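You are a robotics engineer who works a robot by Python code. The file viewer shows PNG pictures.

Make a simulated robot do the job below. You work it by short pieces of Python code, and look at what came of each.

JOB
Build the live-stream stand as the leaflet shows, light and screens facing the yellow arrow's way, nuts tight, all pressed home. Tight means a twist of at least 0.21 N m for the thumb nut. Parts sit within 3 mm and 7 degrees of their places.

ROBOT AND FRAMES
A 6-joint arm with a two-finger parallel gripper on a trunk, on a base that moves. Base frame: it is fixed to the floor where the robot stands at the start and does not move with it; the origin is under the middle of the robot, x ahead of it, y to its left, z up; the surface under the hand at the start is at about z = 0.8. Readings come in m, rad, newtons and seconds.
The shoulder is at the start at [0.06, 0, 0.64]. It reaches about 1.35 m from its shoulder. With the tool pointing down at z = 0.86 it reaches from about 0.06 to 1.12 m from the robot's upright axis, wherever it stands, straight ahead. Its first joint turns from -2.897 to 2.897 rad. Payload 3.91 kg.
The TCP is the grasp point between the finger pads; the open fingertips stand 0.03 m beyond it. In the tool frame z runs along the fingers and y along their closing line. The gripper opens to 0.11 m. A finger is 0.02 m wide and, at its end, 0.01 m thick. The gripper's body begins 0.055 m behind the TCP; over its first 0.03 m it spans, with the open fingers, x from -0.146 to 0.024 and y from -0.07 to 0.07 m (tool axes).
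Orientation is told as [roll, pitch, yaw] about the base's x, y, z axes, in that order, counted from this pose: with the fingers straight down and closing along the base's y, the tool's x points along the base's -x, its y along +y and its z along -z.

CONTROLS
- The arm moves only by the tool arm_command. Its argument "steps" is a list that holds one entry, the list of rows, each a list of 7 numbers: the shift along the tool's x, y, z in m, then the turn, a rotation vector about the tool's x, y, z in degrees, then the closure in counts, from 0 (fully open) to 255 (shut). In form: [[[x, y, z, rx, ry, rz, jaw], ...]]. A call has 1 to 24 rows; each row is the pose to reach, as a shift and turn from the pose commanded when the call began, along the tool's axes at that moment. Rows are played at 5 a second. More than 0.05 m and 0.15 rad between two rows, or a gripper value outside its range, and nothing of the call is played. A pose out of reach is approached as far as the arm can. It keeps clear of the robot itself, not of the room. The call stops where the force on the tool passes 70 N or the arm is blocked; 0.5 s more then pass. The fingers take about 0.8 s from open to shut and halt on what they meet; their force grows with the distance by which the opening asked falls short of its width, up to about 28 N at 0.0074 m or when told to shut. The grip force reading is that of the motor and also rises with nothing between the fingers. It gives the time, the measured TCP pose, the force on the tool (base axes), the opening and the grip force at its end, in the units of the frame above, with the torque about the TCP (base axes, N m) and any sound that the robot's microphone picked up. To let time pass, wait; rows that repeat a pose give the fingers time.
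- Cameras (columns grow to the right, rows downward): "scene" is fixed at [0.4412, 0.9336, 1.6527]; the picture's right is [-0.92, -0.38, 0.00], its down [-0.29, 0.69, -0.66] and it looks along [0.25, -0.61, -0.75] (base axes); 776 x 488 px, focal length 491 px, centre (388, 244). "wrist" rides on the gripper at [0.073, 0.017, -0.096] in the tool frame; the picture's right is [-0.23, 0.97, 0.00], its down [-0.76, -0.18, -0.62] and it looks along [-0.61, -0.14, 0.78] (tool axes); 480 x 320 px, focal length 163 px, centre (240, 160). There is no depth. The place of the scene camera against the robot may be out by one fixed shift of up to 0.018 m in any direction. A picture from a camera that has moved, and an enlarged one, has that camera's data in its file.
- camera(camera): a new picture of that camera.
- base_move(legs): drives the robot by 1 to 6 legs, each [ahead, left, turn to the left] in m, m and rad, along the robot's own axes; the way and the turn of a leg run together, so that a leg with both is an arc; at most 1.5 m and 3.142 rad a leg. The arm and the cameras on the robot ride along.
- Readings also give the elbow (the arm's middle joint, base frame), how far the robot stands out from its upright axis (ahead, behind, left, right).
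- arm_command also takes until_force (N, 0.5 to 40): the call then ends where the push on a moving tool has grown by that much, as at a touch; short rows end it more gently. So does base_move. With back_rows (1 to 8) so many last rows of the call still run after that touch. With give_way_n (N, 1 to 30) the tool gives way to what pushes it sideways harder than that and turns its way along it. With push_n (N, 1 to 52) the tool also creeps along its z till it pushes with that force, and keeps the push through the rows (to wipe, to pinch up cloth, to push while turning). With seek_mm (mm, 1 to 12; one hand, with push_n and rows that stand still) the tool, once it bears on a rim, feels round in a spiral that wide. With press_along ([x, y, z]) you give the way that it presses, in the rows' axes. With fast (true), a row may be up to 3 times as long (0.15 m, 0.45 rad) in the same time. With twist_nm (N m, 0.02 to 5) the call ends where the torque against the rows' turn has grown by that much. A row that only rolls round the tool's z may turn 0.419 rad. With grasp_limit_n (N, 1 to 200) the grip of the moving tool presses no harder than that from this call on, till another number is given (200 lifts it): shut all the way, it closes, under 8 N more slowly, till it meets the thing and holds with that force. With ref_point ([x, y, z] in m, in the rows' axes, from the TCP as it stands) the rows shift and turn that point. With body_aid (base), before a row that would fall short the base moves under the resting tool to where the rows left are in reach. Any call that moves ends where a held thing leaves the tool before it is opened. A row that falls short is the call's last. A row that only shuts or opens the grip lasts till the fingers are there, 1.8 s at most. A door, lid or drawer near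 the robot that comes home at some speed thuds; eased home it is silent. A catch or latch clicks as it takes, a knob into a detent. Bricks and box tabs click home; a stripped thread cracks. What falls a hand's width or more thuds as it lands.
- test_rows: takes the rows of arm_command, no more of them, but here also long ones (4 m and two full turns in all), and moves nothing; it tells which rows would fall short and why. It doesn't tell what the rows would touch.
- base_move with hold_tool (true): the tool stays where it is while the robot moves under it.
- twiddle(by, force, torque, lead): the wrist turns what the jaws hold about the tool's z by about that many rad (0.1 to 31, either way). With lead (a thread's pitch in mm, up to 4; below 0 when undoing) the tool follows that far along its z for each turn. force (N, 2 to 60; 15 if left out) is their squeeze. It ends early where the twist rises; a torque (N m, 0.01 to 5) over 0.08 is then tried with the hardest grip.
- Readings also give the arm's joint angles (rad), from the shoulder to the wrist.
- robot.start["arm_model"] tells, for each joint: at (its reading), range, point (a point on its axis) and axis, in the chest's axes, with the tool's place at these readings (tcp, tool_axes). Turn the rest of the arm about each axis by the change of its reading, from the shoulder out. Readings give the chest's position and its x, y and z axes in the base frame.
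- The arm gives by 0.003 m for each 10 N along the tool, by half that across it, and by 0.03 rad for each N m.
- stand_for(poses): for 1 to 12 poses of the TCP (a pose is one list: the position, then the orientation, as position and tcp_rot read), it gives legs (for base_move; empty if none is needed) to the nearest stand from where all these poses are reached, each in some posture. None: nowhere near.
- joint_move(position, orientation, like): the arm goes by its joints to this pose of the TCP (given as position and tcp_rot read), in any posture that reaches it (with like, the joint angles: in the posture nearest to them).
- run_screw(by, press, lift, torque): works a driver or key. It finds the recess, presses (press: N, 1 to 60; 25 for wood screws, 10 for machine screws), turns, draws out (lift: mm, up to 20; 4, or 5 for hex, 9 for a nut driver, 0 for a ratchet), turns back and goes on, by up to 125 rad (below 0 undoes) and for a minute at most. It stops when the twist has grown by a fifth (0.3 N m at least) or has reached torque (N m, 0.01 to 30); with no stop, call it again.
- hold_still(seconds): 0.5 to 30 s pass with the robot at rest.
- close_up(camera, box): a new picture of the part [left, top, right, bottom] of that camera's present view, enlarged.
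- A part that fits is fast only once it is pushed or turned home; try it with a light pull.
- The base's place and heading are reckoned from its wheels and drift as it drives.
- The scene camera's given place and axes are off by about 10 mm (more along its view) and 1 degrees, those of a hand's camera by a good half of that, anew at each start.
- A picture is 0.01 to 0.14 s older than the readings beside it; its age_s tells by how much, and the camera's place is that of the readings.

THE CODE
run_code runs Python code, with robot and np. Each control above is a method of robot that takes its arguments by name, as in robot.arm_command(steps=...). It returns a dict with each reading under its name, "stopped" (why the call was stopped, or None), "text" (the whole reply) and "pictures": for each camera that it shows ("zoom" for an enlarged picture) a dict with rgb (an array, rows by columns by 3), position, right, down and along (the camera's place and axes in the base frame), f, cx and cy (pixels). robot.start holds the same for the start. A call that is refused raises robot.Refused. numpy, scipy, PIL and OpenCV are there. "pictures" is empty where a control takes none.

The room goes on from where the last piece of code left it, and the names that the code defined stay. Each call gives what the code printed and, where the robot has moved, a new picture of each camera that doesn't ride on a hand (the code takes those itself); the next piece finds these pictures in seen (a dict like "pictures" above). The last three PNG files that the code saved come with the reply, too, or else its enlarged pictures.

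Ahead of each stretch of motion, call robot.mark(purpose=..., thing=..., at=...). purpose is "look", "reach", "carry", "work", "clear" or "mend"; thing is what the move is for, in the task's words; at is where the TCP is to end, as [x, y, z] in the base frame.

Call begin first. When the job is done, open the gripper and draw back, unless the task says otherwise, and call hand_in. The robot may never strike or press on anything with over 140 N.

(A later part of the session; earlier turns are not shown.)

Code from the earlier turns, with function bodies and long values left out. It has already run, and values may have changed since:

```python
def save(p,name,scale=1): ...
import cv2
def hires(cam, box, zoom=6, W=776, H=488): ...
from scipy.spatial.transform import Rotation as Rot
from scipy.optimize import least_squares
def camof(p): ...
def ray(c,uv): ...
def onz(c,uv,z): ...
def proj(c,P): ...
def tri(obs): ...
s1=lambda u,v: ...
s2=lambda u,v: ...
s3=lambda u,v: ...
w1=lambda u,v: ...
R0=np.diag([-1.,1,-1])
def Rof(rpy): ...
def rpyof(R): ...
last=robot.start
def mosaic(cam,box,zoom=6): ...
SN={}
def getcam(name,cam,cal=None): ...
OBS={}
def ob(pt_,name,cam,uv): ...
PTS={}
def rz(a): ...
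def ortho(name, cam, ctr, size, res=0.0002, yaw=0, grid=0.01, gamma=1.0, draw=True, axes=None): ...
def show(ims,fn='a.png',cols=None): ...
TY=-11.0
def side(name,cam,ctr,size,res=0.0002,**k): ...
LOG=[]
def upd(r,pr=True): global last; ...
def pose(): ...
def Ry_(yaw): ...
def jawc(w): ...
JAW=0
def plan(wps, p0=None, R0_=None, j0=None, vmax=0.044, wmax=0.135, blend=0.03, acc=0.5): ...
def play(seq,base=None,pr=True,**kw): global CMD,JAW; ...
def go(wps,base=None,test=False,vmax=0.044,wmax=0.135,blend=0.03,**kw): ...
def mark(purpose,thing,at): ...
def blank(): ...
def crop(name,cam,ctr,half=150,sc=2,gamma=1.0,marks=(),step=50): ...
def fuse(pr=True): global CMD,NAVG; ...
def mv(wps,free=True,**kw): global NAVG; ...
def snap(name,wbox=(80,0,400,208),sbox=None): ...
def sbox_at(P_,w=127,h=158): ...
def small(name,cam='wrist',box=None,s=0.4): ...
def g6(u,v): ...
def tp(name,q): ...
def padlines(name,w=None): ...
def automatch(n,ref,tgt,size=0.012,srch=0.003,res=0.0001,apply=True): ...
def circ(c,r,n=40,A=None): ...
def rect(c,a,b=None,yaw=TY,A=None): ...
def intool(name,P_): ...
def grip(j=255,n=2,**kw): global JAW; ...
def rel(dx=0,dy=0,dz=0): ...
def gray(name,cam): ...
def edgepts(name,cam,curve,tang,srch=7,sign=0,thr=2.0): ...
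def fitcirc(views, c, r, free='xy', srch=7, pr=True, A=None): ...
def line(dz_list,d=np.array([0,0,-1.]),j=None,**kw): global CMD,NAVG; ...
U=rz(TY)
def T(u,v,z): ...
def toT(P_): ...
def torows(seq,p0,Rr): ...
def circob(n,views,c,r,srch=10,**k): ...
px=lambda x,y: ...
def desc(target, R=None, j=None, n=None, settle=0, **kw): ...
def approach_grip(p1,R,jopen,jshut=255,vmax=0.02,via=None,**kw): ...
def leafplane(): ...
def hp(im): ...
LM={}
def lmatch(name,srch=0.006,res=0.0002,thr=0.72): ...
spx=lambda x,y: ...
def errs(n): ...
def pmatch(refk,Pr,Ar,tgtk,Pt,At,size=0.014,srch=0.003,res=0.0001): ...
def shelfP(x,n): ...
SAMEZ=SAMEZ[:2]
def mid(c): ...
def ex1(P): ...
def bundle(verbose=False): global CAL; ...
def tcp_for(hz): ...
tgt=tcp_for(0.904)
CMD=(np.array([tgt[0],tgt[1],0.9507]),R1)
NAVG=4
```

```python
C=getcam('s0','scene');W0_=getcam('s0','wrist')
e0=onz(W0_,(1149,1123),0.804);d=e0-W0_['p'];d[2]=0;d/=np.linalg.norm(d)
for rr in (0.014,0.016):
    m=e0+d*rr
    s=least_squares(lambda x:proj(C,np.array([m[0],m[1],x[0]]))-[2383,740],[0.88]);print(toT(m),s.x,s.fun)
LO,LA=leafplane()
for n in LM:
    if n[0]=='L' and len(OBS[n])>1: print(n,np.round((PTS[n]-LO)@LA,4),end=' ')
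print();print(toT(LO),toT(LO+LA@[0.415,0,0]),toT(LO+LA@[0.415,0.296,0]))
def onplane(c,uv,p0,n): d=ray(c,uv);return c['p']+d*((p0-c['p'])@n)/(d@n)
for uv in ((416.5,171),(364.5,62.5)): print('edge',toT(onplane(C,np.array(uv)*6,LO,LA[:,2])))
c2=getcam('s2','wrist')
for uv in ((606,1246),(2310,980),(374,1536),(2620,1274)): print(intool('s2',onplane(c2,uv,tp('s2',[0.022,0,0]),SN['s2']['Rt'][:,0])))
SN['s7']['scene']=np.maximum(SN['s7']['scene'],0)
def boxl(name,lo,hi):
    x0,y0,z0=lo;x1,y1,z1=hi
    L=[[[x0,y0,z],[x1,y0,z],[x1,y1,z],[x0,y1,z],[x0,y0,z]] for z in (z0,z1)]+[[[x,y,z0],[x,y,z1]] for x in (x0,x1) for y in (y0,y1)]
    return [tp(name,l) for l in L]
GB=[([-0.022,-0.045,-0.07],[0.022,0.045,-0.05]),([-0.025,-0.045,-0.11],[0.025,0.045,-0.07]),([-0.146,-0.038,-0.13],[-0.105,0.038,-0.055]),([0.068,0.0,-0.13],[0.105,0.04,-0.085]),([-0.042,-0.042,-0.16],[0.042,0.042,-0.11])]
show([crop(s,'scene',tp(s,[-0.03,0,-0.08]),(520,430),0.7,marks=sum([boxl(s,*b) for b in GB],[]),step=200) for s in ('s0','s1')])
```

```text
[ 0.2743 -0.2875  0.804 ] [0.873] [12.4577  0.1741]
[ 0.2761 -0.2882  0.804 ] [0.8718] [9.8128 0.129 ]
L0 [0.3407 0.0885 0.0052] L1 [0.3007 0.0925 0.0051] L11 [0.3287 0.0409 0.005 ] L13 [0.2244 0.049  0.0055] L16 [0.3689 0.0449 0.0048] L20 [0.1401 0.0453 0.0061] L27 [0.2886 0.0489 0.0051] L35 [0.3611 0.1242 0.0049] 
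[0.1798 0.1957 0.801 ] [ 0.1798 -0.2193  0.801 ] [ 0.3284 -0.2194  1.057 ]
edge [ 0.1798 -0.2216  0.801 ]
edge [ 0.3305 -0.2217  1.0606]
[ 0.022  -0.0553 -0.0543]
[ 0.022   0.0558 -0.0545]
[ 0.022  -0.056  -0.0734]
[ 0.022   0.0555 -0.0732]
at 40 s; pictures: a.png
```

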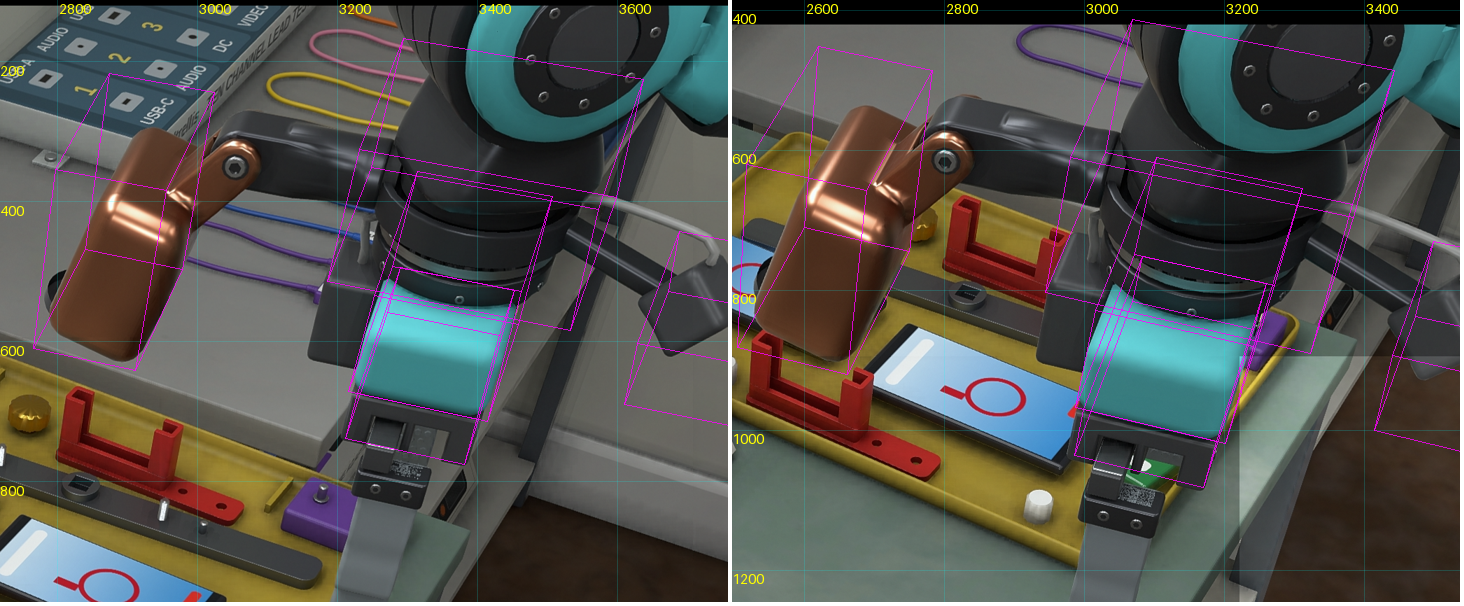

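```python
GB=[([-0.022,-0.056,-0.075],[0.022,0.056,-0.054]),([-0.025,-0.05,-0.11],[0.025,0.05,-0.07]),([-0.146,-0.038,-0.115],[-0.105,0.038,-0.055]),([-0.11,-0.018,-0.15],[-0.03,0.018,-0.11]),([-0.05,-0.025,-0.11],[-0.02,0.025,-0.07]),([0.068,0.0,-0.13],[0.105,0.04,-0.09]),([0.03,0.0,-0.145],[0.09,0.03,-0.115]),([-0.042,-0.042,-0.16],[0.042,0.042,-0.11])]
def boxpts(lo,hi,step=0.008):
    ax=[np.linspace(a,b,max(2,int(np.ceil((b-a)/step))+1)) for a,b in zip(lo,hi)]
    G=np.stack(np.meshgrid(*ax,indexing='ij'),-1);m=np.ones(G.shape[:3],bool);m[1:-1,1:-1,1:-1]=False
    return G[m]
BODY=np.vstack([boxpts(*b) for b in GB])
sph=Rot.random(150,random_state=0).apply([0,0,0.068])+[0,0,-0.205]
def gpts(w,fing=True):
    f=[]
    if fing:
      for s in (1,-1):
        for lo,hi in (([-0.01,w/2,0.013],[0.01,w/2+0.010,0.03]),([-0.011,w/2,-0.035],[0.011,w/2+0.017,0.013]),([-0.014,w/2-0.005,-0.055],[0.014,w/2+0.02,-0.035])):
            f.append(boxpts(lo,hi,0.004)*[1,s,1])
    return np.vstack([BODY,sph]+f)
OBST={}
def obox(n,c,half,yaw=0,A_=None): OBST[n]=(T(*c),U@rz(yaw) if A_ is None else A_,np.array(half,float))
OBST['leaflet']=(LO+LA@[0.2085,0.149,0.001],LA,np.array([0.2105,0.152,0.005]))
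obox('leaffoot',(0.27,-0.012,0.802),(0.095,0.21,0.004))
obox('wall',(0.52,0,1.2),(0.1,2,1));obox('table',(0.15,0,0.704),(0.27,0.6,0.1))
obox('hold1',(0.148,-0.262,0.831),(0.04,0.008,0.027));obox('hold2',(0.107,-0.45,0.831),(0.04,0.008,0.027));obox('foam',(0.25,-0.472,0.821),(0.018,0.018,0.018))
obox('phoneA',(0.066,-0.338,0.809),(0.073,0.035,0.005),-2);obox('phoneB',(0.236,-0.358,0.809),(0.073,0.035,0.005),-2)
obox('side',(0.15,-0.85,0.71),(0.3,0.3,0.11))
def clear(p,R,w,skip=(),fing=True,extra=None):
    X=gpts(w,fing)
    if extra is not None: X=np.vstack([X,extra])
    X=X@R.T+p;out={}
    for n,(c,A_,hf) in OBST.items():
        if n in skip: continue
        q=np.abs((X-c)@A_)-hf
        out[n]=float((np.linalg.norm(np.maximum(q,0),axis=1)+np.minimum(q.max(1),0)).min())
    return out
def worst(d,k=3): return [(n,round(v*1000)) for n,v in sorted(d.items(),key=lambda t:t[1])[:k]]
def RT(yaw,lean=0): # yaw against the bench; lean>0 lifts the bracket's side
    return rz(TY+yaw)@Rot.from_euler('y',-lean,degrees=True).as_matrix()@R0
g=T(0.272,-0.285,0.865);res=[]
for yaw in range(-170,171,10):
    for lean in range(-40,61,10):
        R=RT(yaw,lean);p=g-R[:,2]*0.02
        d={}
        for dp in (np.zeros(3),[0,0,0.03],-R[:,2]*0.04):
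            for n,v in clear(p+dp,R,0.04).items(): d[n]=min(d.get(n,9),v)
        res.append((min(d.values()),yaw,lean,worst(d,2)))
for L_ in (0,10,20,30,40):
    print(L_,[x[1:] for x in sorted([x for x in res if abs(x[2])==L_],reverse=True)[:3]])
blank()
```

```text
0 [(-50, 0, [('leaflet', 8), ('wall', 25)]), (130, 0, [('leaflet', 8), ('phoneB', 43)]), (-140, 0, [('leaflet', 5), ('wall', 42)])]
10 [(130, 10, [('leaflet', 18), ('phoneB', 42)]), (140, 10, [('leaflet', 17), ('phoneB', 41)]), (-140, -10, [('leaflet', 11), ('phoneB', 41)])]
20 [(-140, -20, [('leaflet', 22), ('phoneB', 40)]), (-150, -20, [('leaflet', 20), ('phoneB', 40)]), (130, 20, [('leaflet', 15), ('wall', 22)])]
30 [(-130, -30, [('hold2', 32), ('leaflet', 33)]), (-150, -30, [('leaflet', 29), ('phoneB', 39)]), (-140, -30, [('hold2', 28), ('leaflet', 30)])]
40 [(-70, -40, [('wall', 23), ('foam', 24)]), (-150, -40, [('phoneA', 15), ('phoneB', 19)]), (-160, -40, [('phoneA', 15), ('hold1', 23)])]
at 40 s; pictures: a.png
```

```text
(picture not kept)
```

```python
CMD=(CMD[0]+[0,0,0.001],CMD[1])
mark('clear','shelf',CMD[0]+[0,0,0.05])
J=jawc(0.042)
play([(CMD[0]-[0,0,0.003],CMD[1],jawc(0.03)),(CMD[0]-[0,0,0.002],CMD[1],J)],base=CMD,pr=False)
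g=T(-0.044,-0.338,0.885)
mark('reach','remote',T(-0.044,-0.338,0.836))
mv([(CMD[0]+[0,0,0.055],None,J),(T(-0.04,-0.28,0.96),RT(-104)),(g,None)])
snap('s9',wbox=(0,0,480,160),sbox=(385,85,560,290))
show([small('s9',s=0.5)])
```

```text
t 43.7 p [0.4907, -0.0699, 0.8841] rpy [  -0.06   -0.11 -114.99] F [0.3, -0.2, 0.7] T [0.01, 0.0, 0.03] w 0.0416 0.1 | None ["joints allow a turn about the tool's z of: [1.396, -4.538]"]
read-cmd mm [-0.5  0.3 -0.9] mrad [-1.4  1.8  0.1]
cam-cmd mm [-2.3  0.9  0.2] mrad [ 0.9  0.  -1.8]
at 44 s; pictures: scene, a.png
```

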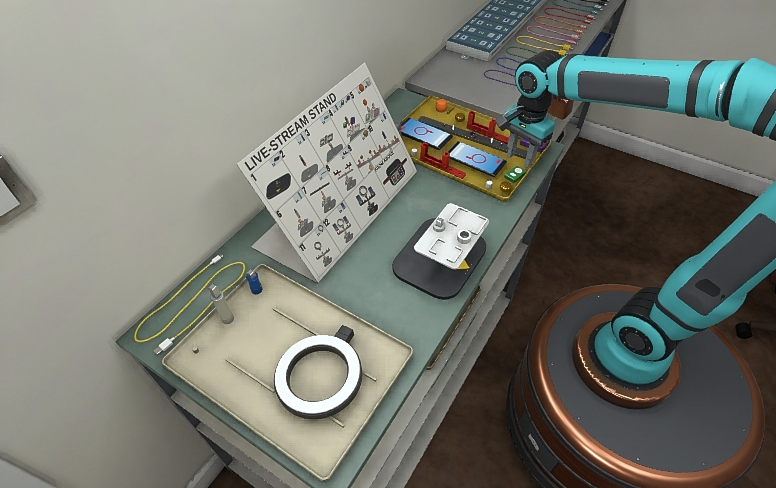

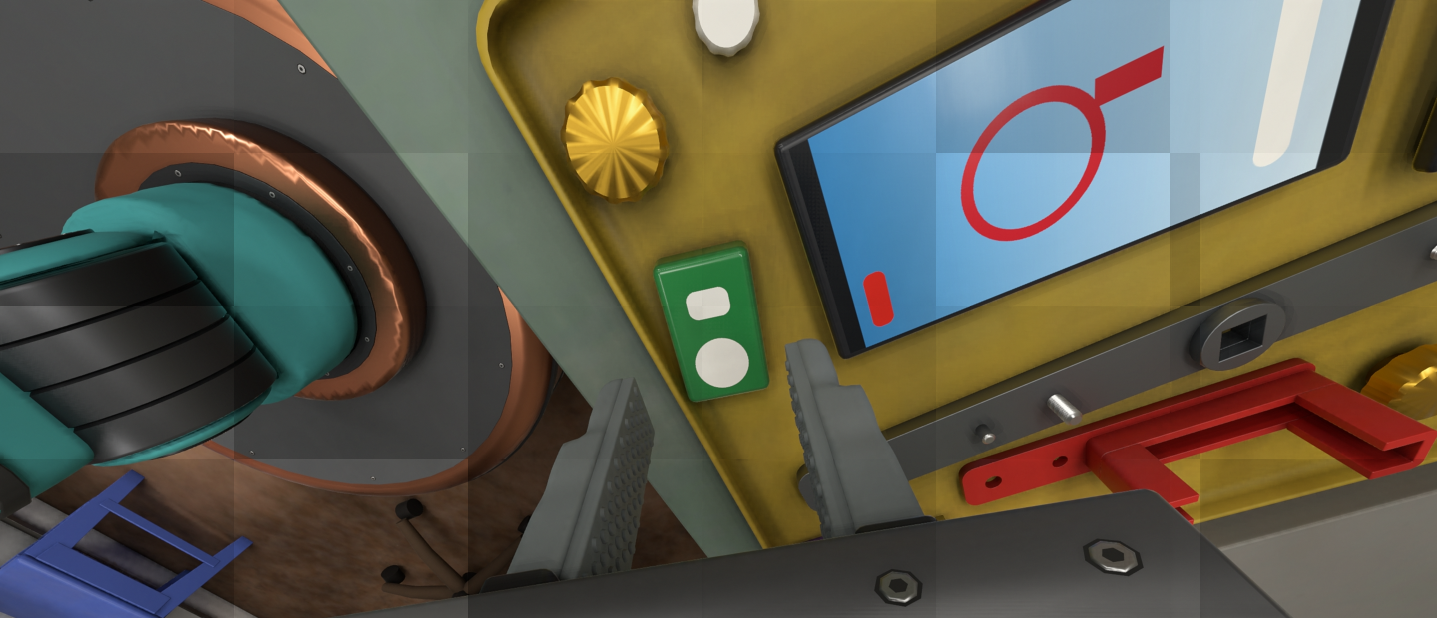

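```python
def cmatch(refk,P_,tgtk,size,srch=0.005,res=0.0002,A_=None):
    A_=np.eye(3) if A_ is None else A_
    def g(k,sz): return cv2.GaussianBlur(ortho(*k,P_,sz,res=res,draw=False,axes=A_).astype('f4'),(0,0),1.5)
    m=cv2.matchTemplate(g(tgtk,size+2*srch),g(refk,size),cv2.TM_CCOEFF_NORMED);_,mx,_,(i,j)=cv2.minMaxLoc(m)
    fx=fy=0
    if 0<min(i,j) and max(i,j)<m.shape[0]-1:
        fx=0.5*(m[j,i-1]-m[j,i+1])/(m[j,i-1]-2*mx+m[j,i+1]);fy=0.5*(m[j-1,i]-m[j+1,i])/(m[j-1,i]-2*mx+m[j+1,i])
    return proj(getcam(*tgtk),P_+A_@[(i+fx)*res-srch,-((j+fy)*res-srch),0]),mx
def addlm(n,P_,size,snaps,thr=0.9,ref=('s0','scene'),**k):
    if n not in OBS: ob(n,*ref,proj(getcam(*ref),P_))
    P_=onz(getcam(*ref),OBS[n][ref],P_[2])
    for s in snaps:
        uv,mx=cmatch(ref,P_,(s,'wrist'),size,**k);print(n,s,round(mx,2),end='|')
        if mx>thr: ob(n,s,'wrist',uv)
Tr=lambda du,dv,z=0.812: onz(C,proj(C,T(0.1+du/1000,-0.39+dv/1000,0.812)),z)
addlm('rem',PTS['rem'],0.022,['s9']);addlm('red',PTS['red'],0.018,['s9'])
addlm('rem2',Tr(-141.5,59.5,0.813),0.018,['s0','s1','s9'])
addlm('ringA',Tr(-40.5,50,0.813),0.044,['s1','s9']);addlm('tagA',Tr(-14,60,0.813),0.018,['s1','s9']);addlm('barA',Tr(20,25,0.813),0.014,['s1','s9'])
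SAMEZ+=[['red','ringA','tagA','barA'],['rem','rem2']]
OBS.pop('knob');OBS.pop('bar')
print();bundle()
for n in ('rem','rem2','red','ringA','tagA','barA'): print(n,toT(PTS[n]),errs(n))
rc_=(PTS['rem']+PTS['rem2'])/2
show([ortho(s,c_,rc_,(0.08,0.09),res=0.0002,yaw=TY) for s,c_ in (('s9','wrist'),('s1','wrist'),('s0','scene'))])
```

```text
rem s9 0.99|red s9 0.99|rem2 s0 1.0|rem2 s1 1.0|rem2 s9 0.99|ringA s1 0.99|ringA s9 0.87|tagA s1 0.99|tagA s9 0.98|barA s1 0.99|barA s9 0.96|
cal [-0.0014 -0.003   0.0033  0.0205  0.0015 -0.0167 -0.0054 -0.0023 -0.0003 -0.0046 -0.0068 -0.007 ]
s0 [-0.2 -0.   0.3  0.3 -1.6 -2.1]; s1 [ 0.4  0.  -0.1  0.7 -0.5 -1.3]; s2 [-0.8 -0.8 -0.5 -0.4 -0.3  0.5]; s3 [ 0.4  0.1 -0.3  0.  -0.  -0. ]; s4 [ 0.1  0.4  0.5  0.  -0.2  0.4]; s5 [-0.1  0.3 -0.2  0.2 -0.1  0.1]; s6 [-0.4  0.3 -0.3  0.1  0.   0.1]; s7 [ 1.6 -0.5  1.3  0.9  0.4  1.4]; s9 [-0.6  0.2 -0.2  0.1  0.3  0.2]
bad {'ribL': [3.4, 1.0]}
rem [-0.047  -0.3475  0.8163] [0.3, 0.3, 0.2, 0.1]
rem2 [-0.0417 -0.3262  0.8163] [0.3, 0.2, 0.1, 0.0]
red [ 0.0096 -0.3489  0.8189] [0.2, 0.1, 0.1, 0.1]
ringA [ 0.0579 -0.333   0.8188] [0.0, 0.0]
tagA [ 0.0842 -0.3229  0.8189] [0.2, 0.3, 0.1]
barA [ 0.118  -0.3582  0.8188] [0.5, 0.1, 0.1]
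at 44 s; pictures: a.png
```

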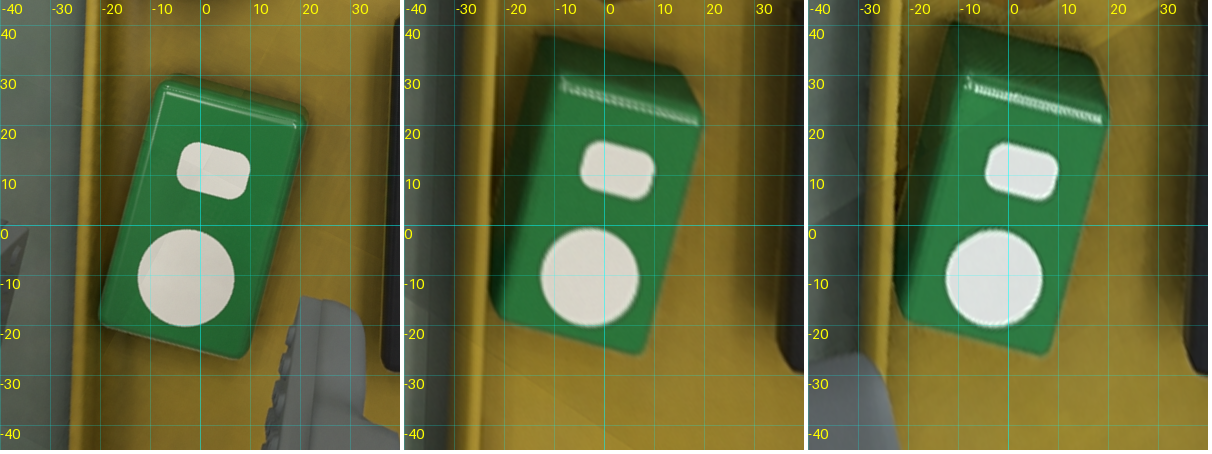

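```python
O=PTS['cone']*[1,1,0];A=PTS['cone'].copy();print(A)
C=getcam('s0','scene')
fitcirc([('s9','scene',-100,100)],[A[0],A[1],0.904],0.0125,'zr',srch=4)
sk,_=fitcirc([('s9','scene',-180,180)],T(-0.058,0,0.908),0.0095,'xyr',srch=4);print(toT(sk))
r_=getcam('s9','wrist');print('nut',toT(onz(r_,(1224,280),0.822)))
show([ortho('s9','scene',T(-0.03,0,0.898),(0.12,0.18),res=0.0002,yaw=TY,gamma=1.3),side('s9','scene',T(0,0,0.905),(0.05,0.07),res=0.0002,grid=0.005)])
```

```text
[0.5987 0.253  0.8124]
circle [0.5987 0.253  0.9042] r 0.0128 med res 0.39 n 52
circle [0.5422 0.2638 0.908 ] r 0.0095 med res 0.03 n 92
[-0.0576 -0.0002  0.908 ]
nut [-0.0432 -0.2739  0.822 ]
at 44 s; pictures: a.png
```

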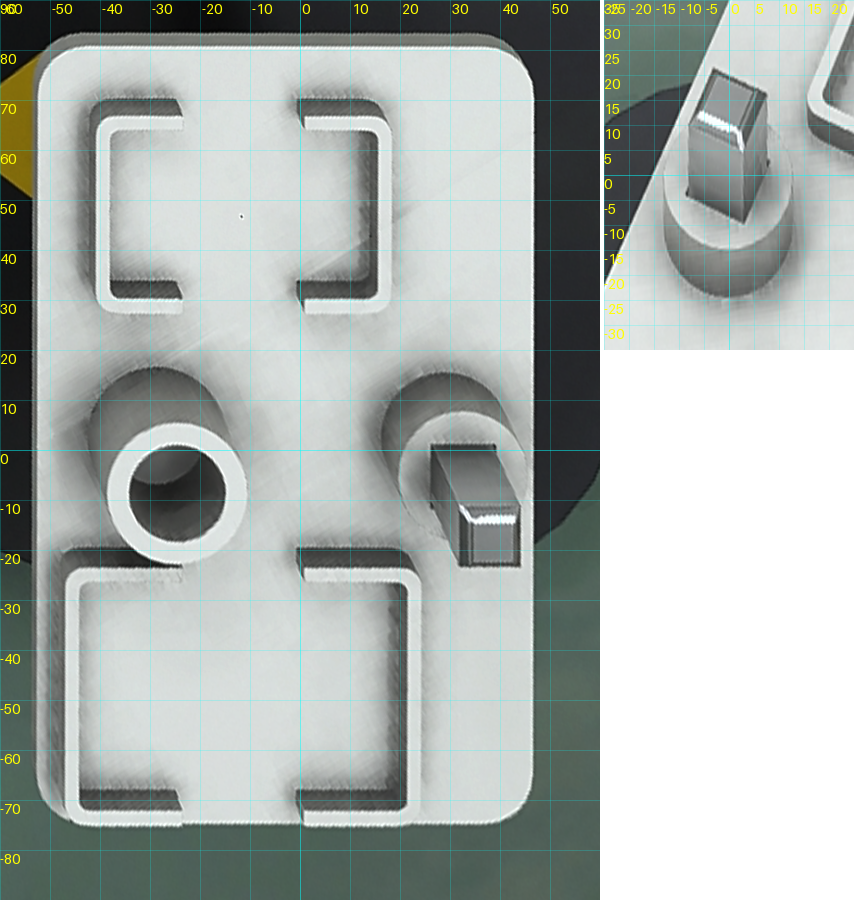

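```python
def sync(name):
    global CMD,NAVG
    # carry the picture-based pose correction over to the commanded-pose estimate
    d=SN[name];dR=d['Rt']@d['cmd'][1].T
    CMD=(CMD[0]+d['pt']-d['cmd'][0],dR@CMD[1]);NAVG=5
sync('s9')
rem_c=rc_+U@[-0.0005,0.0017,0]
p1=np.array([rem_c[0],rem_c[1],0.8395]);J=jawc(0.06)
w=[(p1+[0,0,0.03],RT(-14),J),(p1,RT(-14),J)]
seq=plan(w,*CMD,vmax=0.015,blend=0.006)+[(p1,RT(-14),J),(p1,RT(-14),255),(p1,RT(-14),255)]
play(seq,base=CMD)
assert 0.045<last['gripper_width']<0.052
pk=T(-0.0414,0.0477,0.894)
mark('carry','remote',pk+[0,0,0.0355])
mv([(p1+[0,0,0.06],None),(T(-0.05,-0.18,0.98),RT(30)),(pk+[0,0,0.085],RT(90)),(pk+[0,0,0.048],None)])
snap('s10',wbox=(80,0,400,160),sbox=sbox_at(pk,127,158))
mk=[rect(pk+[0,0,0.004],0.0535,0.0337),rect(tp('s10',[0,0,0.0232]),0.05,0.03),rect(tp('s10',[0,0,0.0352]),0.05,0.03)]
show([crop('s10','wrist',pk+[0,0,0.01],(330,260),1.1,marks=mk),crop('s10','scene',pk+[0,0,0.01],(130,130),2.2,marks=mk)])
```

```text
t 48.2 p [0.4915, -0.0679, 0.8408] rpy [  0.23  -0.06 -25.1 ] F [-0.4, 0.5, 0.7] T [-0.03, 0.01, 0.04] w 0.0511 27.9 | None ['mean force: [-0.3, 0.1, 0.26]', "joints allow a turn about the tool's z of: [2.967, -2.967]"]
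t 53.0 p [0.5683, 0.3075, 0.9429] rpy [-0.23 -0.23 78.9 ] F [-0.6, 0.3, -0.3] T [0.02, 0.0, -0.02] w 0.0511 27.7 | None ["joints allow a turn about the tool's z of: [4.014, -1.92]"]
read-cmd mm [ 1.1 -0.3  0.9] mrad [ 3.2 -4.7 -1.8]
cam-cmd mm [2.1 0.7 1.1] mrad [ 2.8 -5.8 -2.5]
at 53 s; pictures: scene, a.png
```

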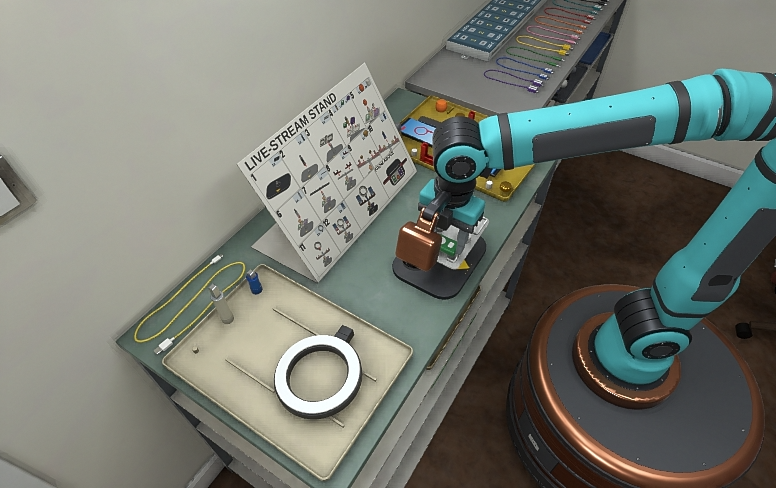

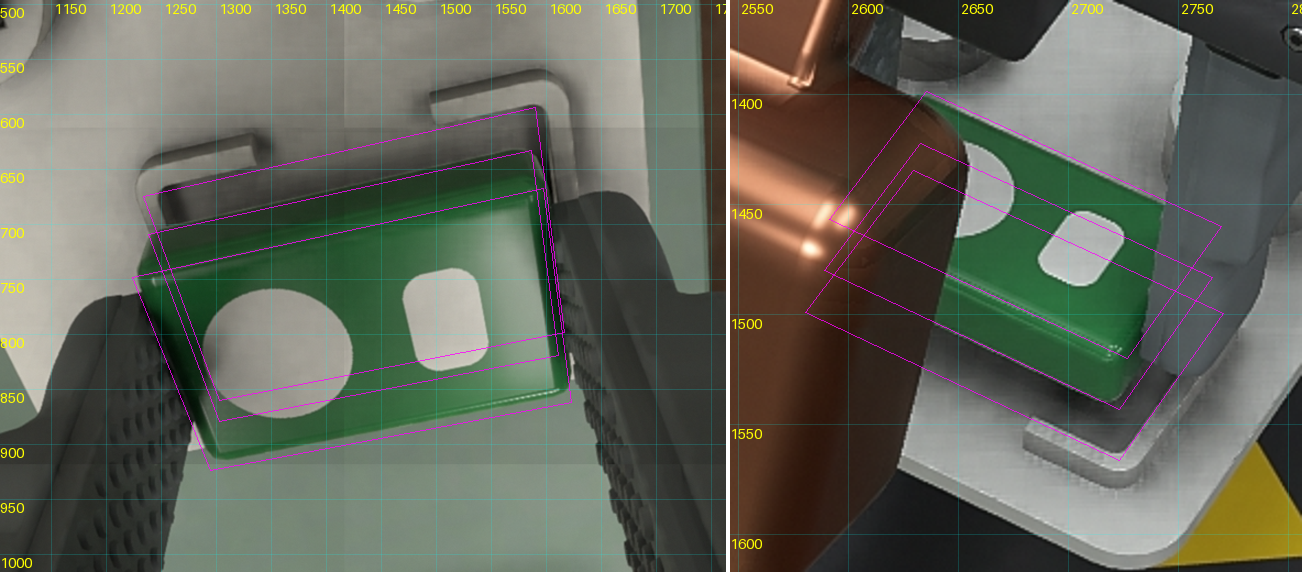

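```python
DEL=Rot.from_rotvec([0.0023,0.003,0]).as_matrix()
CMD=(CMD[0]+[0.001,0.0002,0.0007],Rot.from_rotvec([0.0025,-0.0045,-0.0015]).as_matrix()@CMD[1])
SN['s10']['cmd']=(CMD[0].copy(),CMD[1].copy());SN['s10']['pt'],SN['s10']['Rt']=CMD[0].copy(),CMD[1].copy()
b2=tp('s10',[0,0.009,0.0232])
uvw,m1=pmatch(('s0','scene'),PTS['rem2'],rz(TY-104),('s10','wrist'),b2,rz(TY),size=0.02,srch=0.004)
uvs,m2=pmatch(('s0','scene'),PTS['rem2'],rz(TY-104),('s10','scene'),b2,rz(TY),size=0.02,srch=0.004)
b2,e=tri([(getcam('s10','wrist'),uvw),(C,uvs)]);print(m1,m2,toT(b2),intool('s10',b2),e)
ctr=np.array([pk[0],pk[1],b2[2]])
show([ortho('s10','wrist',pk+[0,0,0.004],(0.09,0.07),res=0.000125,yaw=TY,grid=0.005),ortho('s10','wrist',ctr,(0.07,0.07),res=0.000125,yaw=TY,grid=0.005)])
```

```text
0.8332628607749939 0.8918047547340393 [-0.0509  0.0478  0.9192] [0.0004 0.0108 0.0236] [0.0002 0.0002]
at 53 s; pictures: a.png
```

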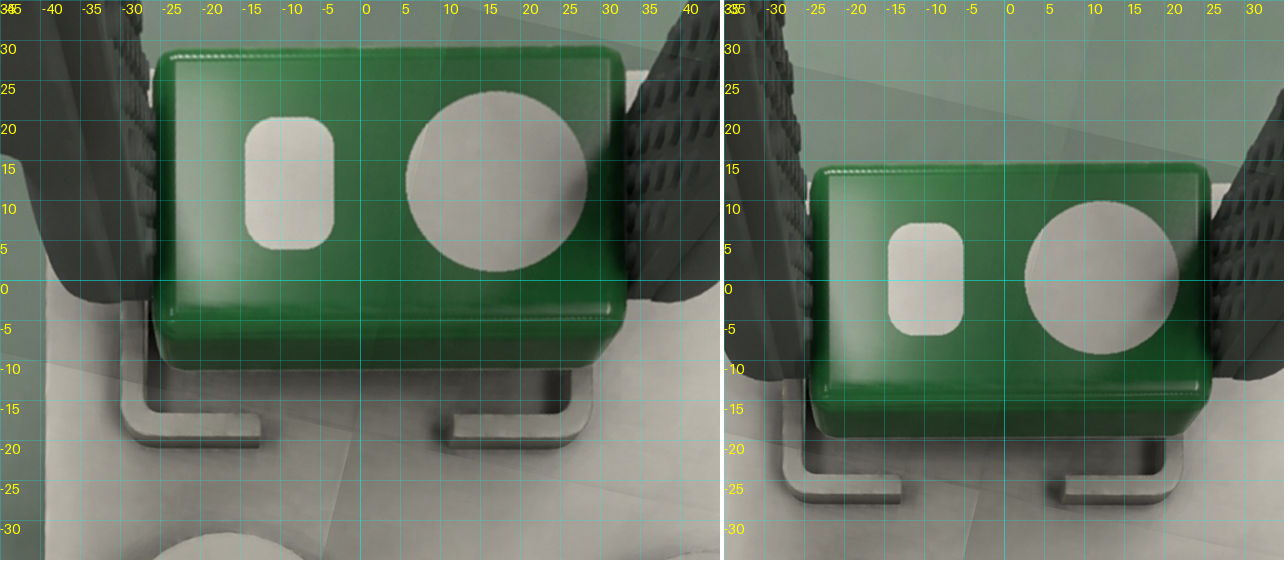

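```python
def lower(shift,depth,dR=np.eye(3),step=0.003,force=10,pivot=None,**kw):
    # shift sideways while starting down, then straight down until the force is met
    global CMD,NAVG
    b=CMD;R1=dR@b[1];p0=b[0]+np.array(shift,float)
    if pivot is not None: p0=p0+(b[0]-pivot)@dR.T-(b[0]-pivot)
    zs=np.r_[0.0008,np.arange(0.002,depth,step),depth,depth]
    r=play([(p0-[0,0,z],R1,JAW) for z in zs],base=b,until_force=force,**kw)
    if r['stopped']: CMD=(np.array([p0[0],p0[1],r['position'][2]]),R1);NAVG=2
    print('went down %.1f mm'%((b[0][2]-r['position'][2])*1000))
    return r
def upd(r,pr=True):
    global last
    last=r;LOG.append({k:v for k,v in r.items() if k!='pictures'})
    if pr:
        extra=[l[:150] for l in r['text'].split('\n') if l.split(':')[0] not in ('t','position','tcp_rot','force','wrist_torque','gripper_width','finger_force','joint angles','elbow','robot x, y, heading','stands out','chest position','chest axes') and not l.startswith('joints allow') and l!=r['stopped']]
        print('t',r['t'],'p',r['position'],'rpy',np.round(np.degrees(r['tcp_rot']),1),'F',r['force'],'T',r['wrist_torque'],'w',r['gripper_width'],r['finger_force'],'|',r['stopped'] and r['stopped'][:90],extra)
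    return r
r=lower(U@[-0.0014,0.0002,0],0.018,rz(-0.4),force=10)
blank()
```

```text
t 54.9 p [0.5661, 0.3082, 0.9277] rpy [-0.2 -0.2 78.5] F [-0.6, -1.4, 7.1] T [-0.09, -0.05, 0.0] w 0.0511 28.1 | None []
went down 15.2 mm
at 55 s; pictures: scene, a.png
```

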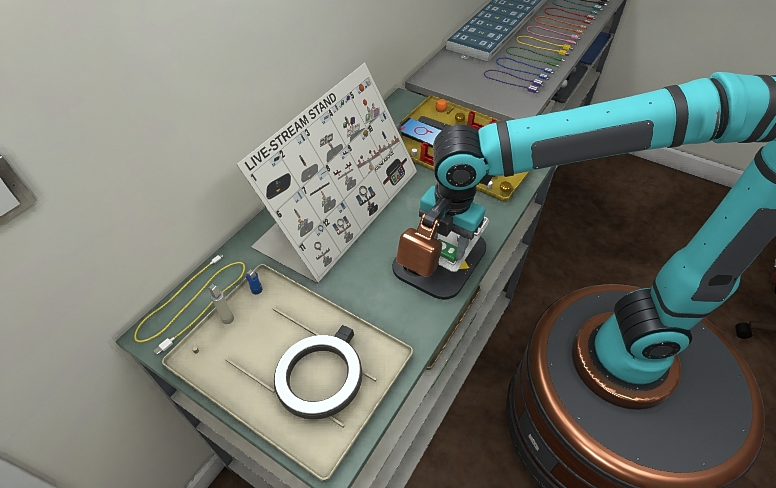

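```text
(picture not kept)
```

```python
CMDsave=CMD;CMD=(CMD[0]+[0,0,0.0035],CMD[1])
snap('s11',wbox=(160,50,320,160),sbox=sbox_at(pk,127,79));CMD=CMDsave
b3=T(-0.0523,0.048,0.906)
uvs,m2=pmatch(('s0','scene'),PTS['rem2'],rz(TY-104),('s11','scene'),b3,rz(TY),size=0.02,srch=0.004)
print(m2,toT(onz(C,uvs,0.906)))
show([crop('s11','wrist',pk+[0,0,0.01],(260,190),1.2),crop('s11','scene',pk+[0,0,0.0],(100,90),2.6)])
```

```text
cam-cmd mm [-0.8  1.8  0.5] mrad [-1.9  1.5 -0.9]
0.8830686211585999 [-0.0538  0.0495  0.906 ]
at 55 s; pictures: a.png
```

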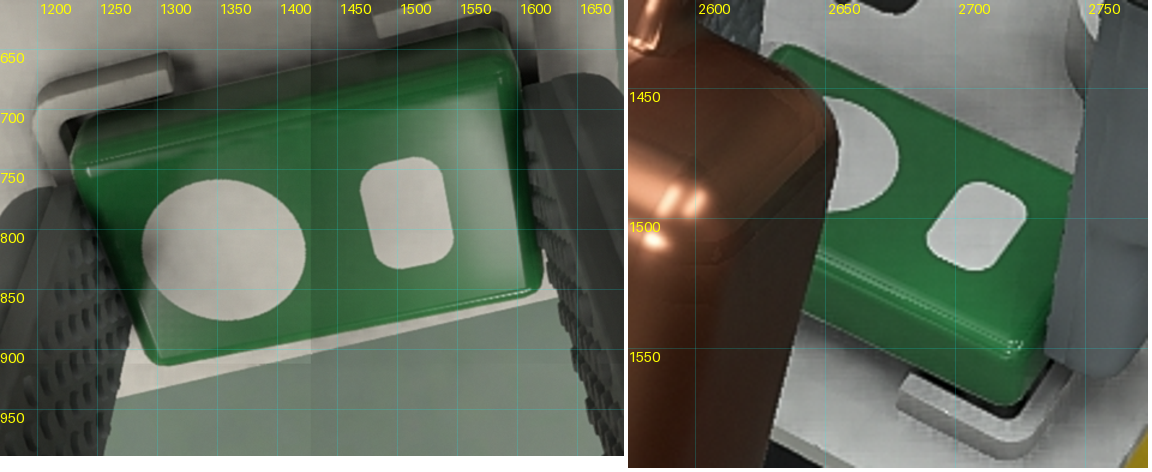

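```python
p2,e=tri([(C,np.array(s1(1303,447))*6),(getcam('s0','wrist'),np.array(w1(207,261))*6),(getcam('s1','wrist'),(250,762))]);print(toT(p2),e)
p1_,e=tri([(getcam('s0','wrist'),np.array(w1(178,216))*6),(getcam('s1','wrist'),(192,694))]);print(toT(onz(getcam('s0','wrist'),np.array(w1(178,216))*6,p2[2])),e)
cc=p2+U@[-0.016,0,-0.011]
show([ortho(s,c_,cc,(0.1,0.1),res=0.00025,yaw=TY) for s,c_ in (('s0','wrist'),('s1','wrist'),('s0','scene'))])
```

```text
[-0.0191 -0.4879  0.826 ] [0.0011 0.0012 0.0002]
[-0.0524 -0.4861  0.826 ] [0.0003 0.0003]
at 55 s; pictures: a.png
```

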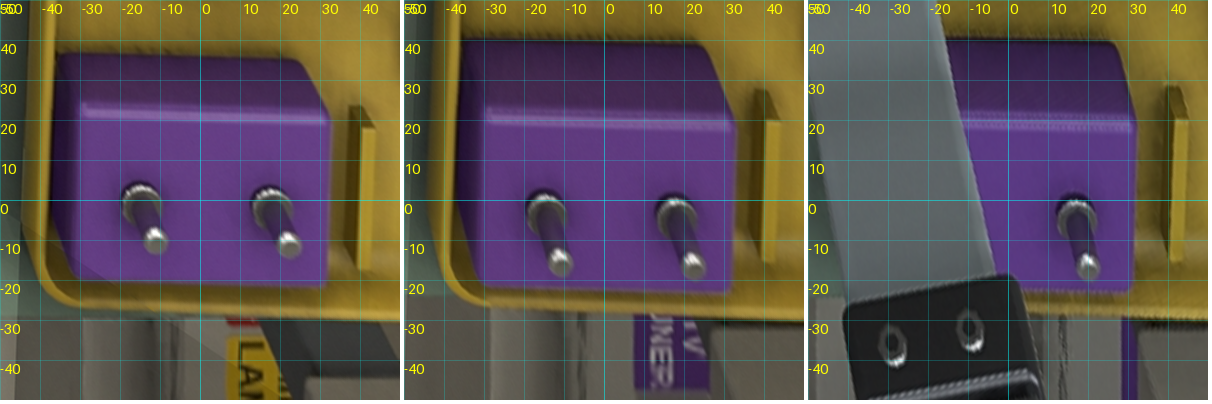

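```python
def release(thing,jopen,up=0.0035,jfirst=None):
    # ease off the push while opening
    mark('clear',thing,CMD[0]+[0,0,0.05])
    p=CMD[0]+[0,0,up]
    play([(p,CMD[1],JAW if jfirst is None else jfirst),(p,CMD[1],jopen),(p,CMD[1],jopen)],base=CMD,pr=False)
J=jawc(0.058)
release('remote',J)
g=T(-0.0355,-0.481,0.885)
mark('reach','sound card',T(-0.0355,-0.481,0.843))
mv([(CMD[0]+[0,0,0.05],None,J),(T(-0.04,-0.40,0.96),RT(-1),jawc(0.052)),(g,None)])
snap('s12',wbox=(80,0,400,160),sbox=(450,100,570,178))
cc=T(-0.0355,-0.481,0.82)
show([crop('s12','wrist',cc,(520,330),0.8,step=100),crop('s12','scene',cc,(130,130),2)])
```

```text
t 60.4 p [0.4701, -0.2122, 0.8849] rpy [ -0.1  -0.2 -12. ] F [0.0, 0.6, 0.2] T [-0.03, 0.0, 0.04] w 0.053 0.1 | None []
read-cmd mm [-2.   0.1 -0.1] mrad [-1.6 -2.7 -0.6]
cam-cmd mm [-1.9  0.9  0.1] mrad [ 0.9 -1.3  0.4]
at 60 s; pictures: scene, a.png
```

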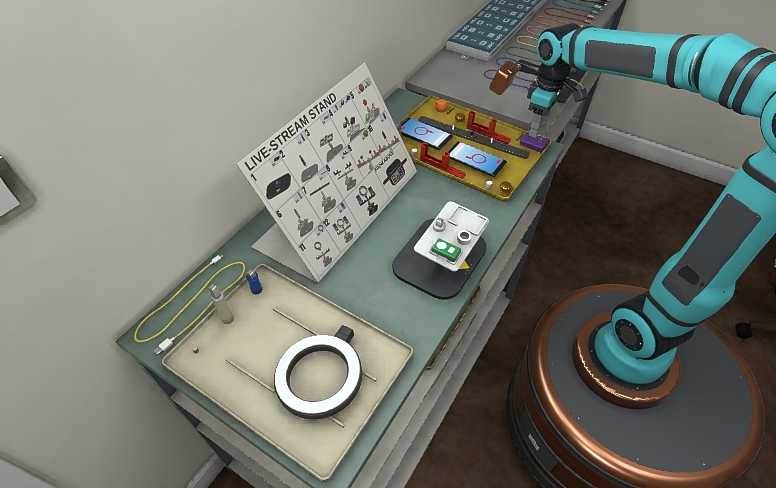

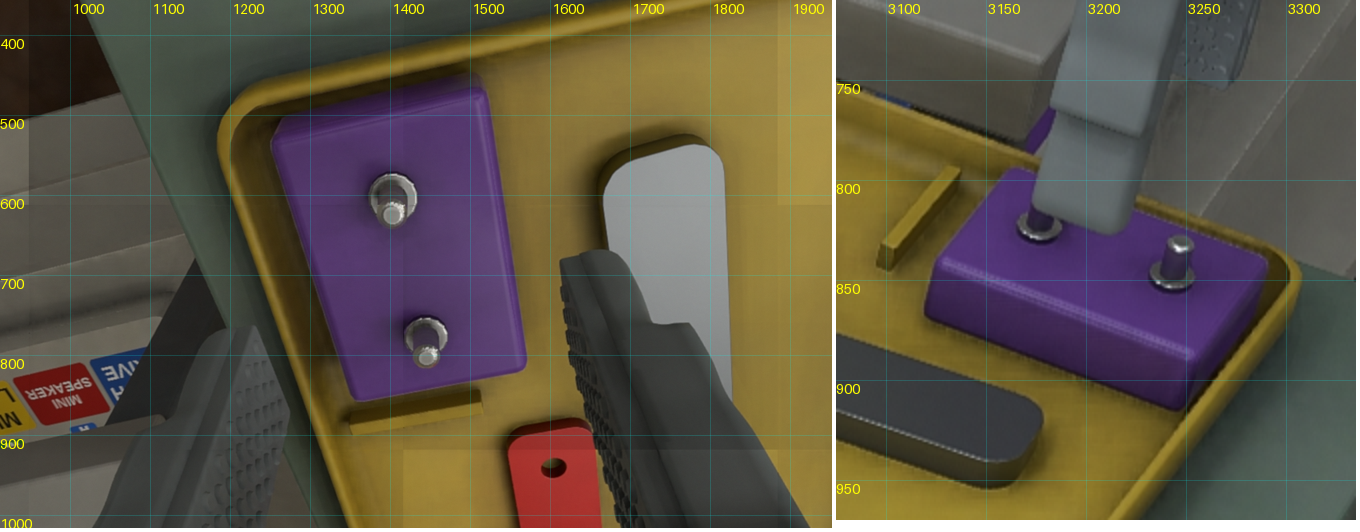

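```python
SN['s12']['cmd']=(CMD[0]+[-0.001,0.0003,0],CMD[1].copy())
ob('pin1','s12','wrist',(1402.5,623.8));ob('pin1','s12','scene',(3247.5,831.5))
ob('pin2','s12','wrist',(1445,802.5));ob('pin2','s0','scene',proj(C,T(-0.0191-0.016+0.02,-0.4879-0.0165,0.815)))
ob('pin1','s0','wrist',proj(getcam('s0','wrist'),T(-0.0351-0.011,-0.4879-0.0097,0.815)));ob('pin2','s0','wrist',proj(getcam('s0','wrist'),T(-0.0351+0.0222,-0.4879-0.011,0.815)))
ob('pin1','s1','wrist',proj(getcam('s1','wrist'),T(-0.0351-0.0108,-0.4879-0.0152,0.815)));ob('pin2','s1','wrist',proj(getcam('s1','wrist'),T(-0.0351+0.0225,-0.4879-0.0162,0.815)))
addlm('h2a',Tr(-67,-63,0.812),0.012,['s0','s1','s9','s12'],thr=0.85,srch=0.004);addlm('h2b',Tr(-39,-64,0.812),0.012,['s0','s1','s9'],thr=0.85,srch=0.004)
SAMEZ+=[['pin1','pin2']]
print();bundle();C=getcam('s0','scene')
for n in ('pin1','pin2','h2a','h2b'):
    if n in PTS: print(n,toT(PTS[n]),errs(n))
cc=(PTS['pin1']+PTS['pin2'])/2-[0,0,0.012]
show([ortho('s12',c_,cc,(0.09,0.09),res=0.0002,yaw=TY) for c_ in ('wrist','scene')])
```

```text
h2a s0 0.96|h2a s1 0.99|h2a s9 0.97|h2a s12 0.82|h2b s0 0.98|h2b s1 0.99|h2b s9 0.98|
cal [-0.0016 -0.0029  0.0032  0.0204  0.0013 -0.0166 -0.0055 -0.0023 -0.0003 -0.0045 -0.0066 -0.0069]
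s0 [-0.1 -0.1  0.4  0.3 -1.5 -1.8]; s1 [ 0.4  0.1  0.   0.5 -0.5 -1.2]; s12 [-0.   0.  -0.2  0.   0.1 -0. ]; s2 [-0.9 -0.8 -0.5 -0.4 -0.2  0.5]; s3 [ 0.3  0.1 -0.3  0.  -0.  -0. ]; s4 [ 0.1  0.4  0.5  0.  -0.3  0.5]; s5 [-0.1  0.3 -0.2  0.2 -0.1  0.1]; s6 [-0.4  0.3 -0.3  0.   0.1  0.1]; s7 [ 1.6 -0.5  1.4  0.8  0.3  1.4]; s9 [-0.5  0.2 -0.1  0.1  0.2  0. ]
bad {'ribL': [3.5, 1.0]}
pin1 [-0.0522 -0.4818  0.8311] [0.1, 1.0, 0.4, 0.2]
pin2 [-0.0202 -0.4827  0.8311] [0.2, 0.1, 0.6, 0.3]
h2a [ 0.0348 -0.459   0.8076] [0.2, 0.1, 0.0, 0.1]
h2b [ 0.063  -0.4598  0.8077] [0.3, 0.2, 0.2, 0.1]
at 60 s; pictures: a.png
```

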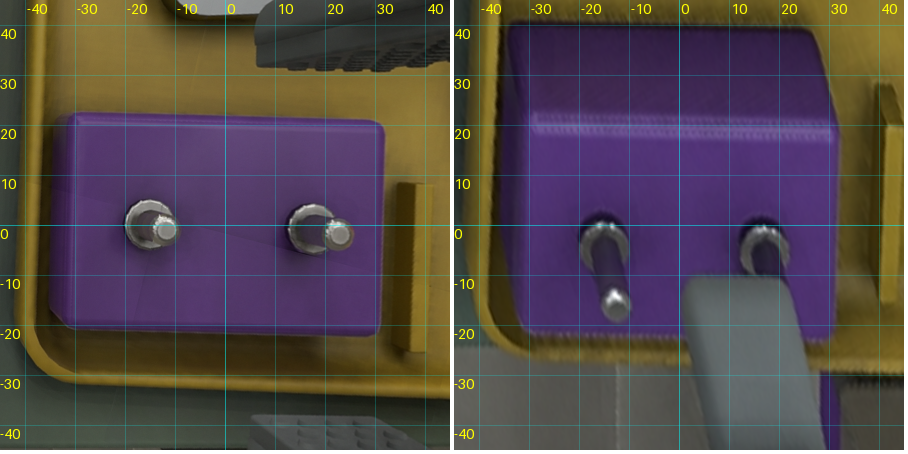

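```python
sync('s12')
p1=np.array([cc[0],cc[1],0.8438]);J=jawc(0.047)
approach_grip(p1,RT(-1.6),J,via=p1+[0,0,0.02],vmax=0.015)
assert 0.037<last['gripper_width']<0.044
pk=T(-0.0414,-0.0487,0.8935)
mark('carry','sound card',pk+[0,0,0.0403])
mv([(p1+[0,0,0.06],None),(T(-0.04,-0.30,0.98),RT(0)),(pk+[0,0,0.09],RT(0)),(pk+[0,0,0.055],None)])
snap('s13',wbox=(160,0,320,160),sbox=sbox_at(pk,127,79))
pp=[]
for sx in (1,-1):
    P0=tp('s13',[0.016*sx,0,0.0127]);P_=PTS['pin1' if sx>0 else 'pin2']
    uv,m=cmatch(('s12','wrist'),P_,('s12','wrist'),0.006)
    pp.append(P0)
mk=[rect(pk+[0,0,0.0045],0.0655,0.0457),rect(tp('s13',[0,0,0.0243]),0.062,0.042),rect(tp('s13',[0,0,0.0403]),0.062,0.042)]+pp
show([crop('s13','wrist',pk+[0,0,0.015],(260,300),1.1,marks=mk),crop('s13','scene',pk+[0,0,0.015],(140,130),2.4,marks=mk)])
```

```text
t 62.7 p [0.4709, -0.2141, 0.8453] rpy [ -0.1  -0.2 -12.5] F [-1.2, 0.2, 5.5] T [-0.17, 0.06, -0.01] w 0.0431 27.8 | None ['mean force: [-0.47, -0.25, 4.71]']
t 67.0 p [0.549, 0.2121, 0.9492] rpy [ -0.1  -0.1 -11. ] F [0.0, -0.4, -1.1] T [0.03, 0.0, 0.0] w 0.0431 28.3 | None []
read-cmd mm [ 0.2 -1.   0.7] mrad [-1.4 -1.8 -0. ]
cam-cmd mm [ 0.8 -0.3  0.8] mrad [0.9 0.5 0.8]
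at 67 s; pictures: scene, a.png
```

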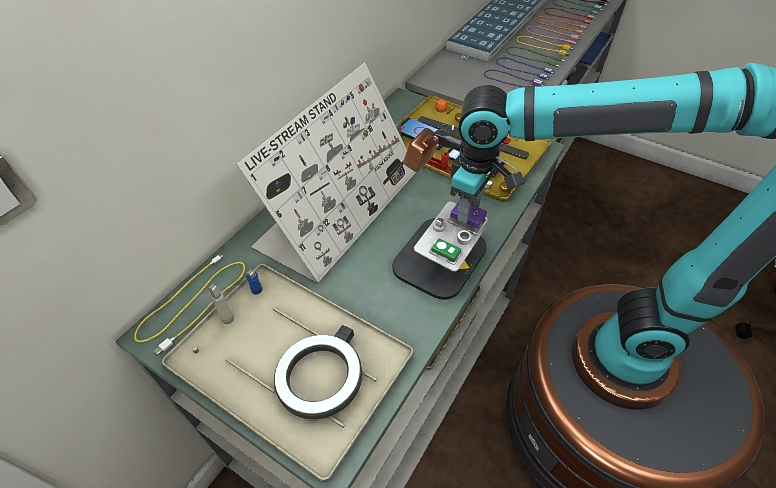

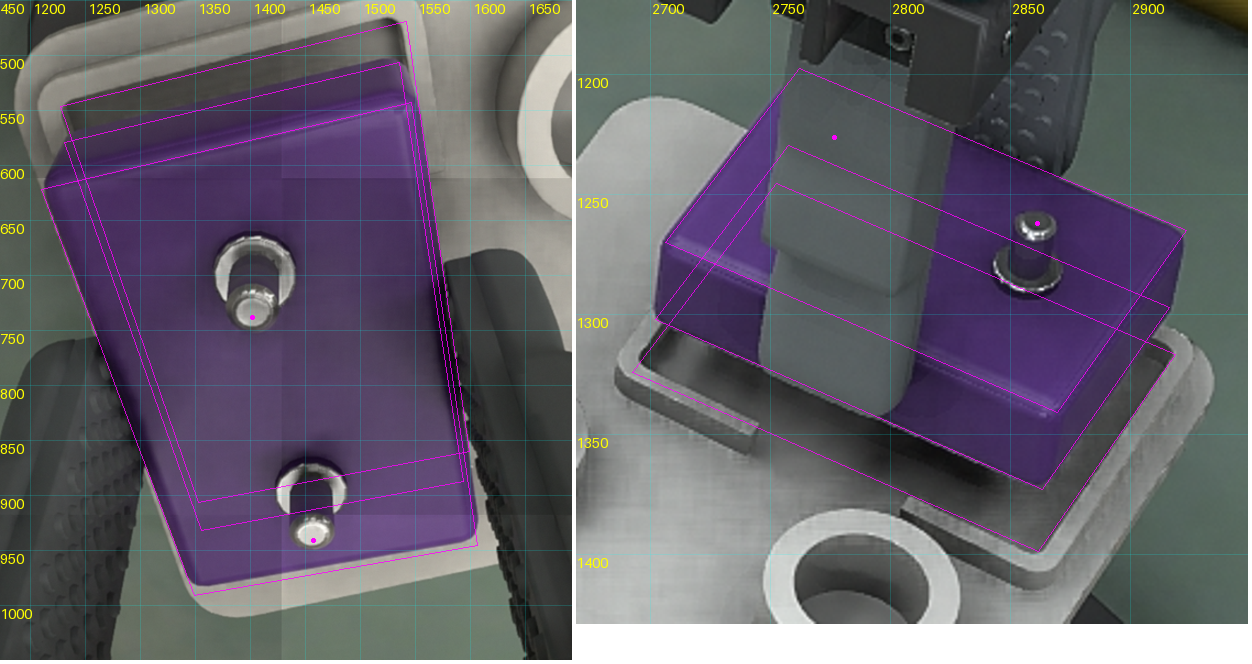

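```python
r=lower(U@[0.0003,0,0],0.018,force=10)
CMDsave=CMD;CMD=(np.array([CMD[0][0],CMD[0][1],r['position'][2]]),CMD[1])
snap('s14',wbox=(160,0,320,160),sbox=sbox_at(pk,127,79));CMD=CMDsave
show([crop('s14','wrist',pk+[0,0,0.015],(260,300),0.7),crop('s14','scene',pk+[0,0,0.01],(140,110),2)])
```

```text
t 69.0 p [0.5473, 0.2131, 0.9353] rpy [  0.2  -0.5 -10.9] F [-3.8, 0.0, 8.5] T [0.13, -0.19, 0.04] w 0.0432 28.0 | None []
went down 13.3 mm
cam-cmd mm [-1.6 -1.   1.5] mrad [ 3.8 -6.6  0.6]
at 69 s; pictures: scene, a.png
```

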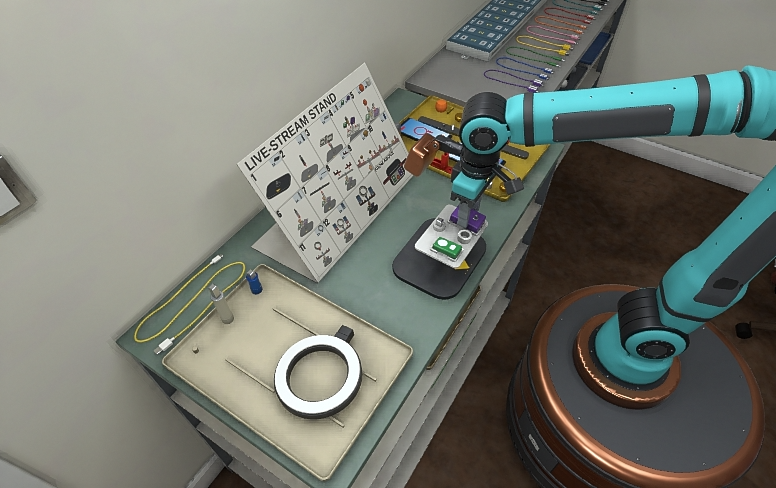

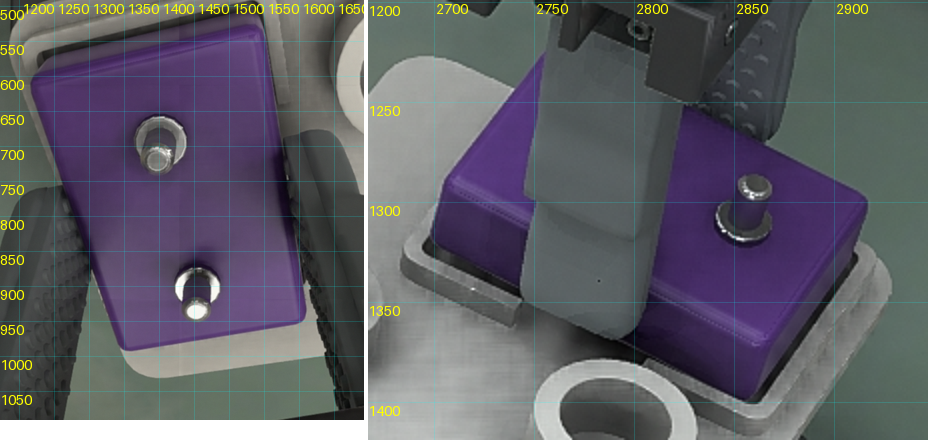

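```python
show([crop('s14','scene',(2725,1325),(55,45),6,step=20,gamma=0.8),crop('s14','wrist',(1390,540),(240,110),1.5,gamma=0.7)])
```

```text
at 69 s; pictures: a.png
```

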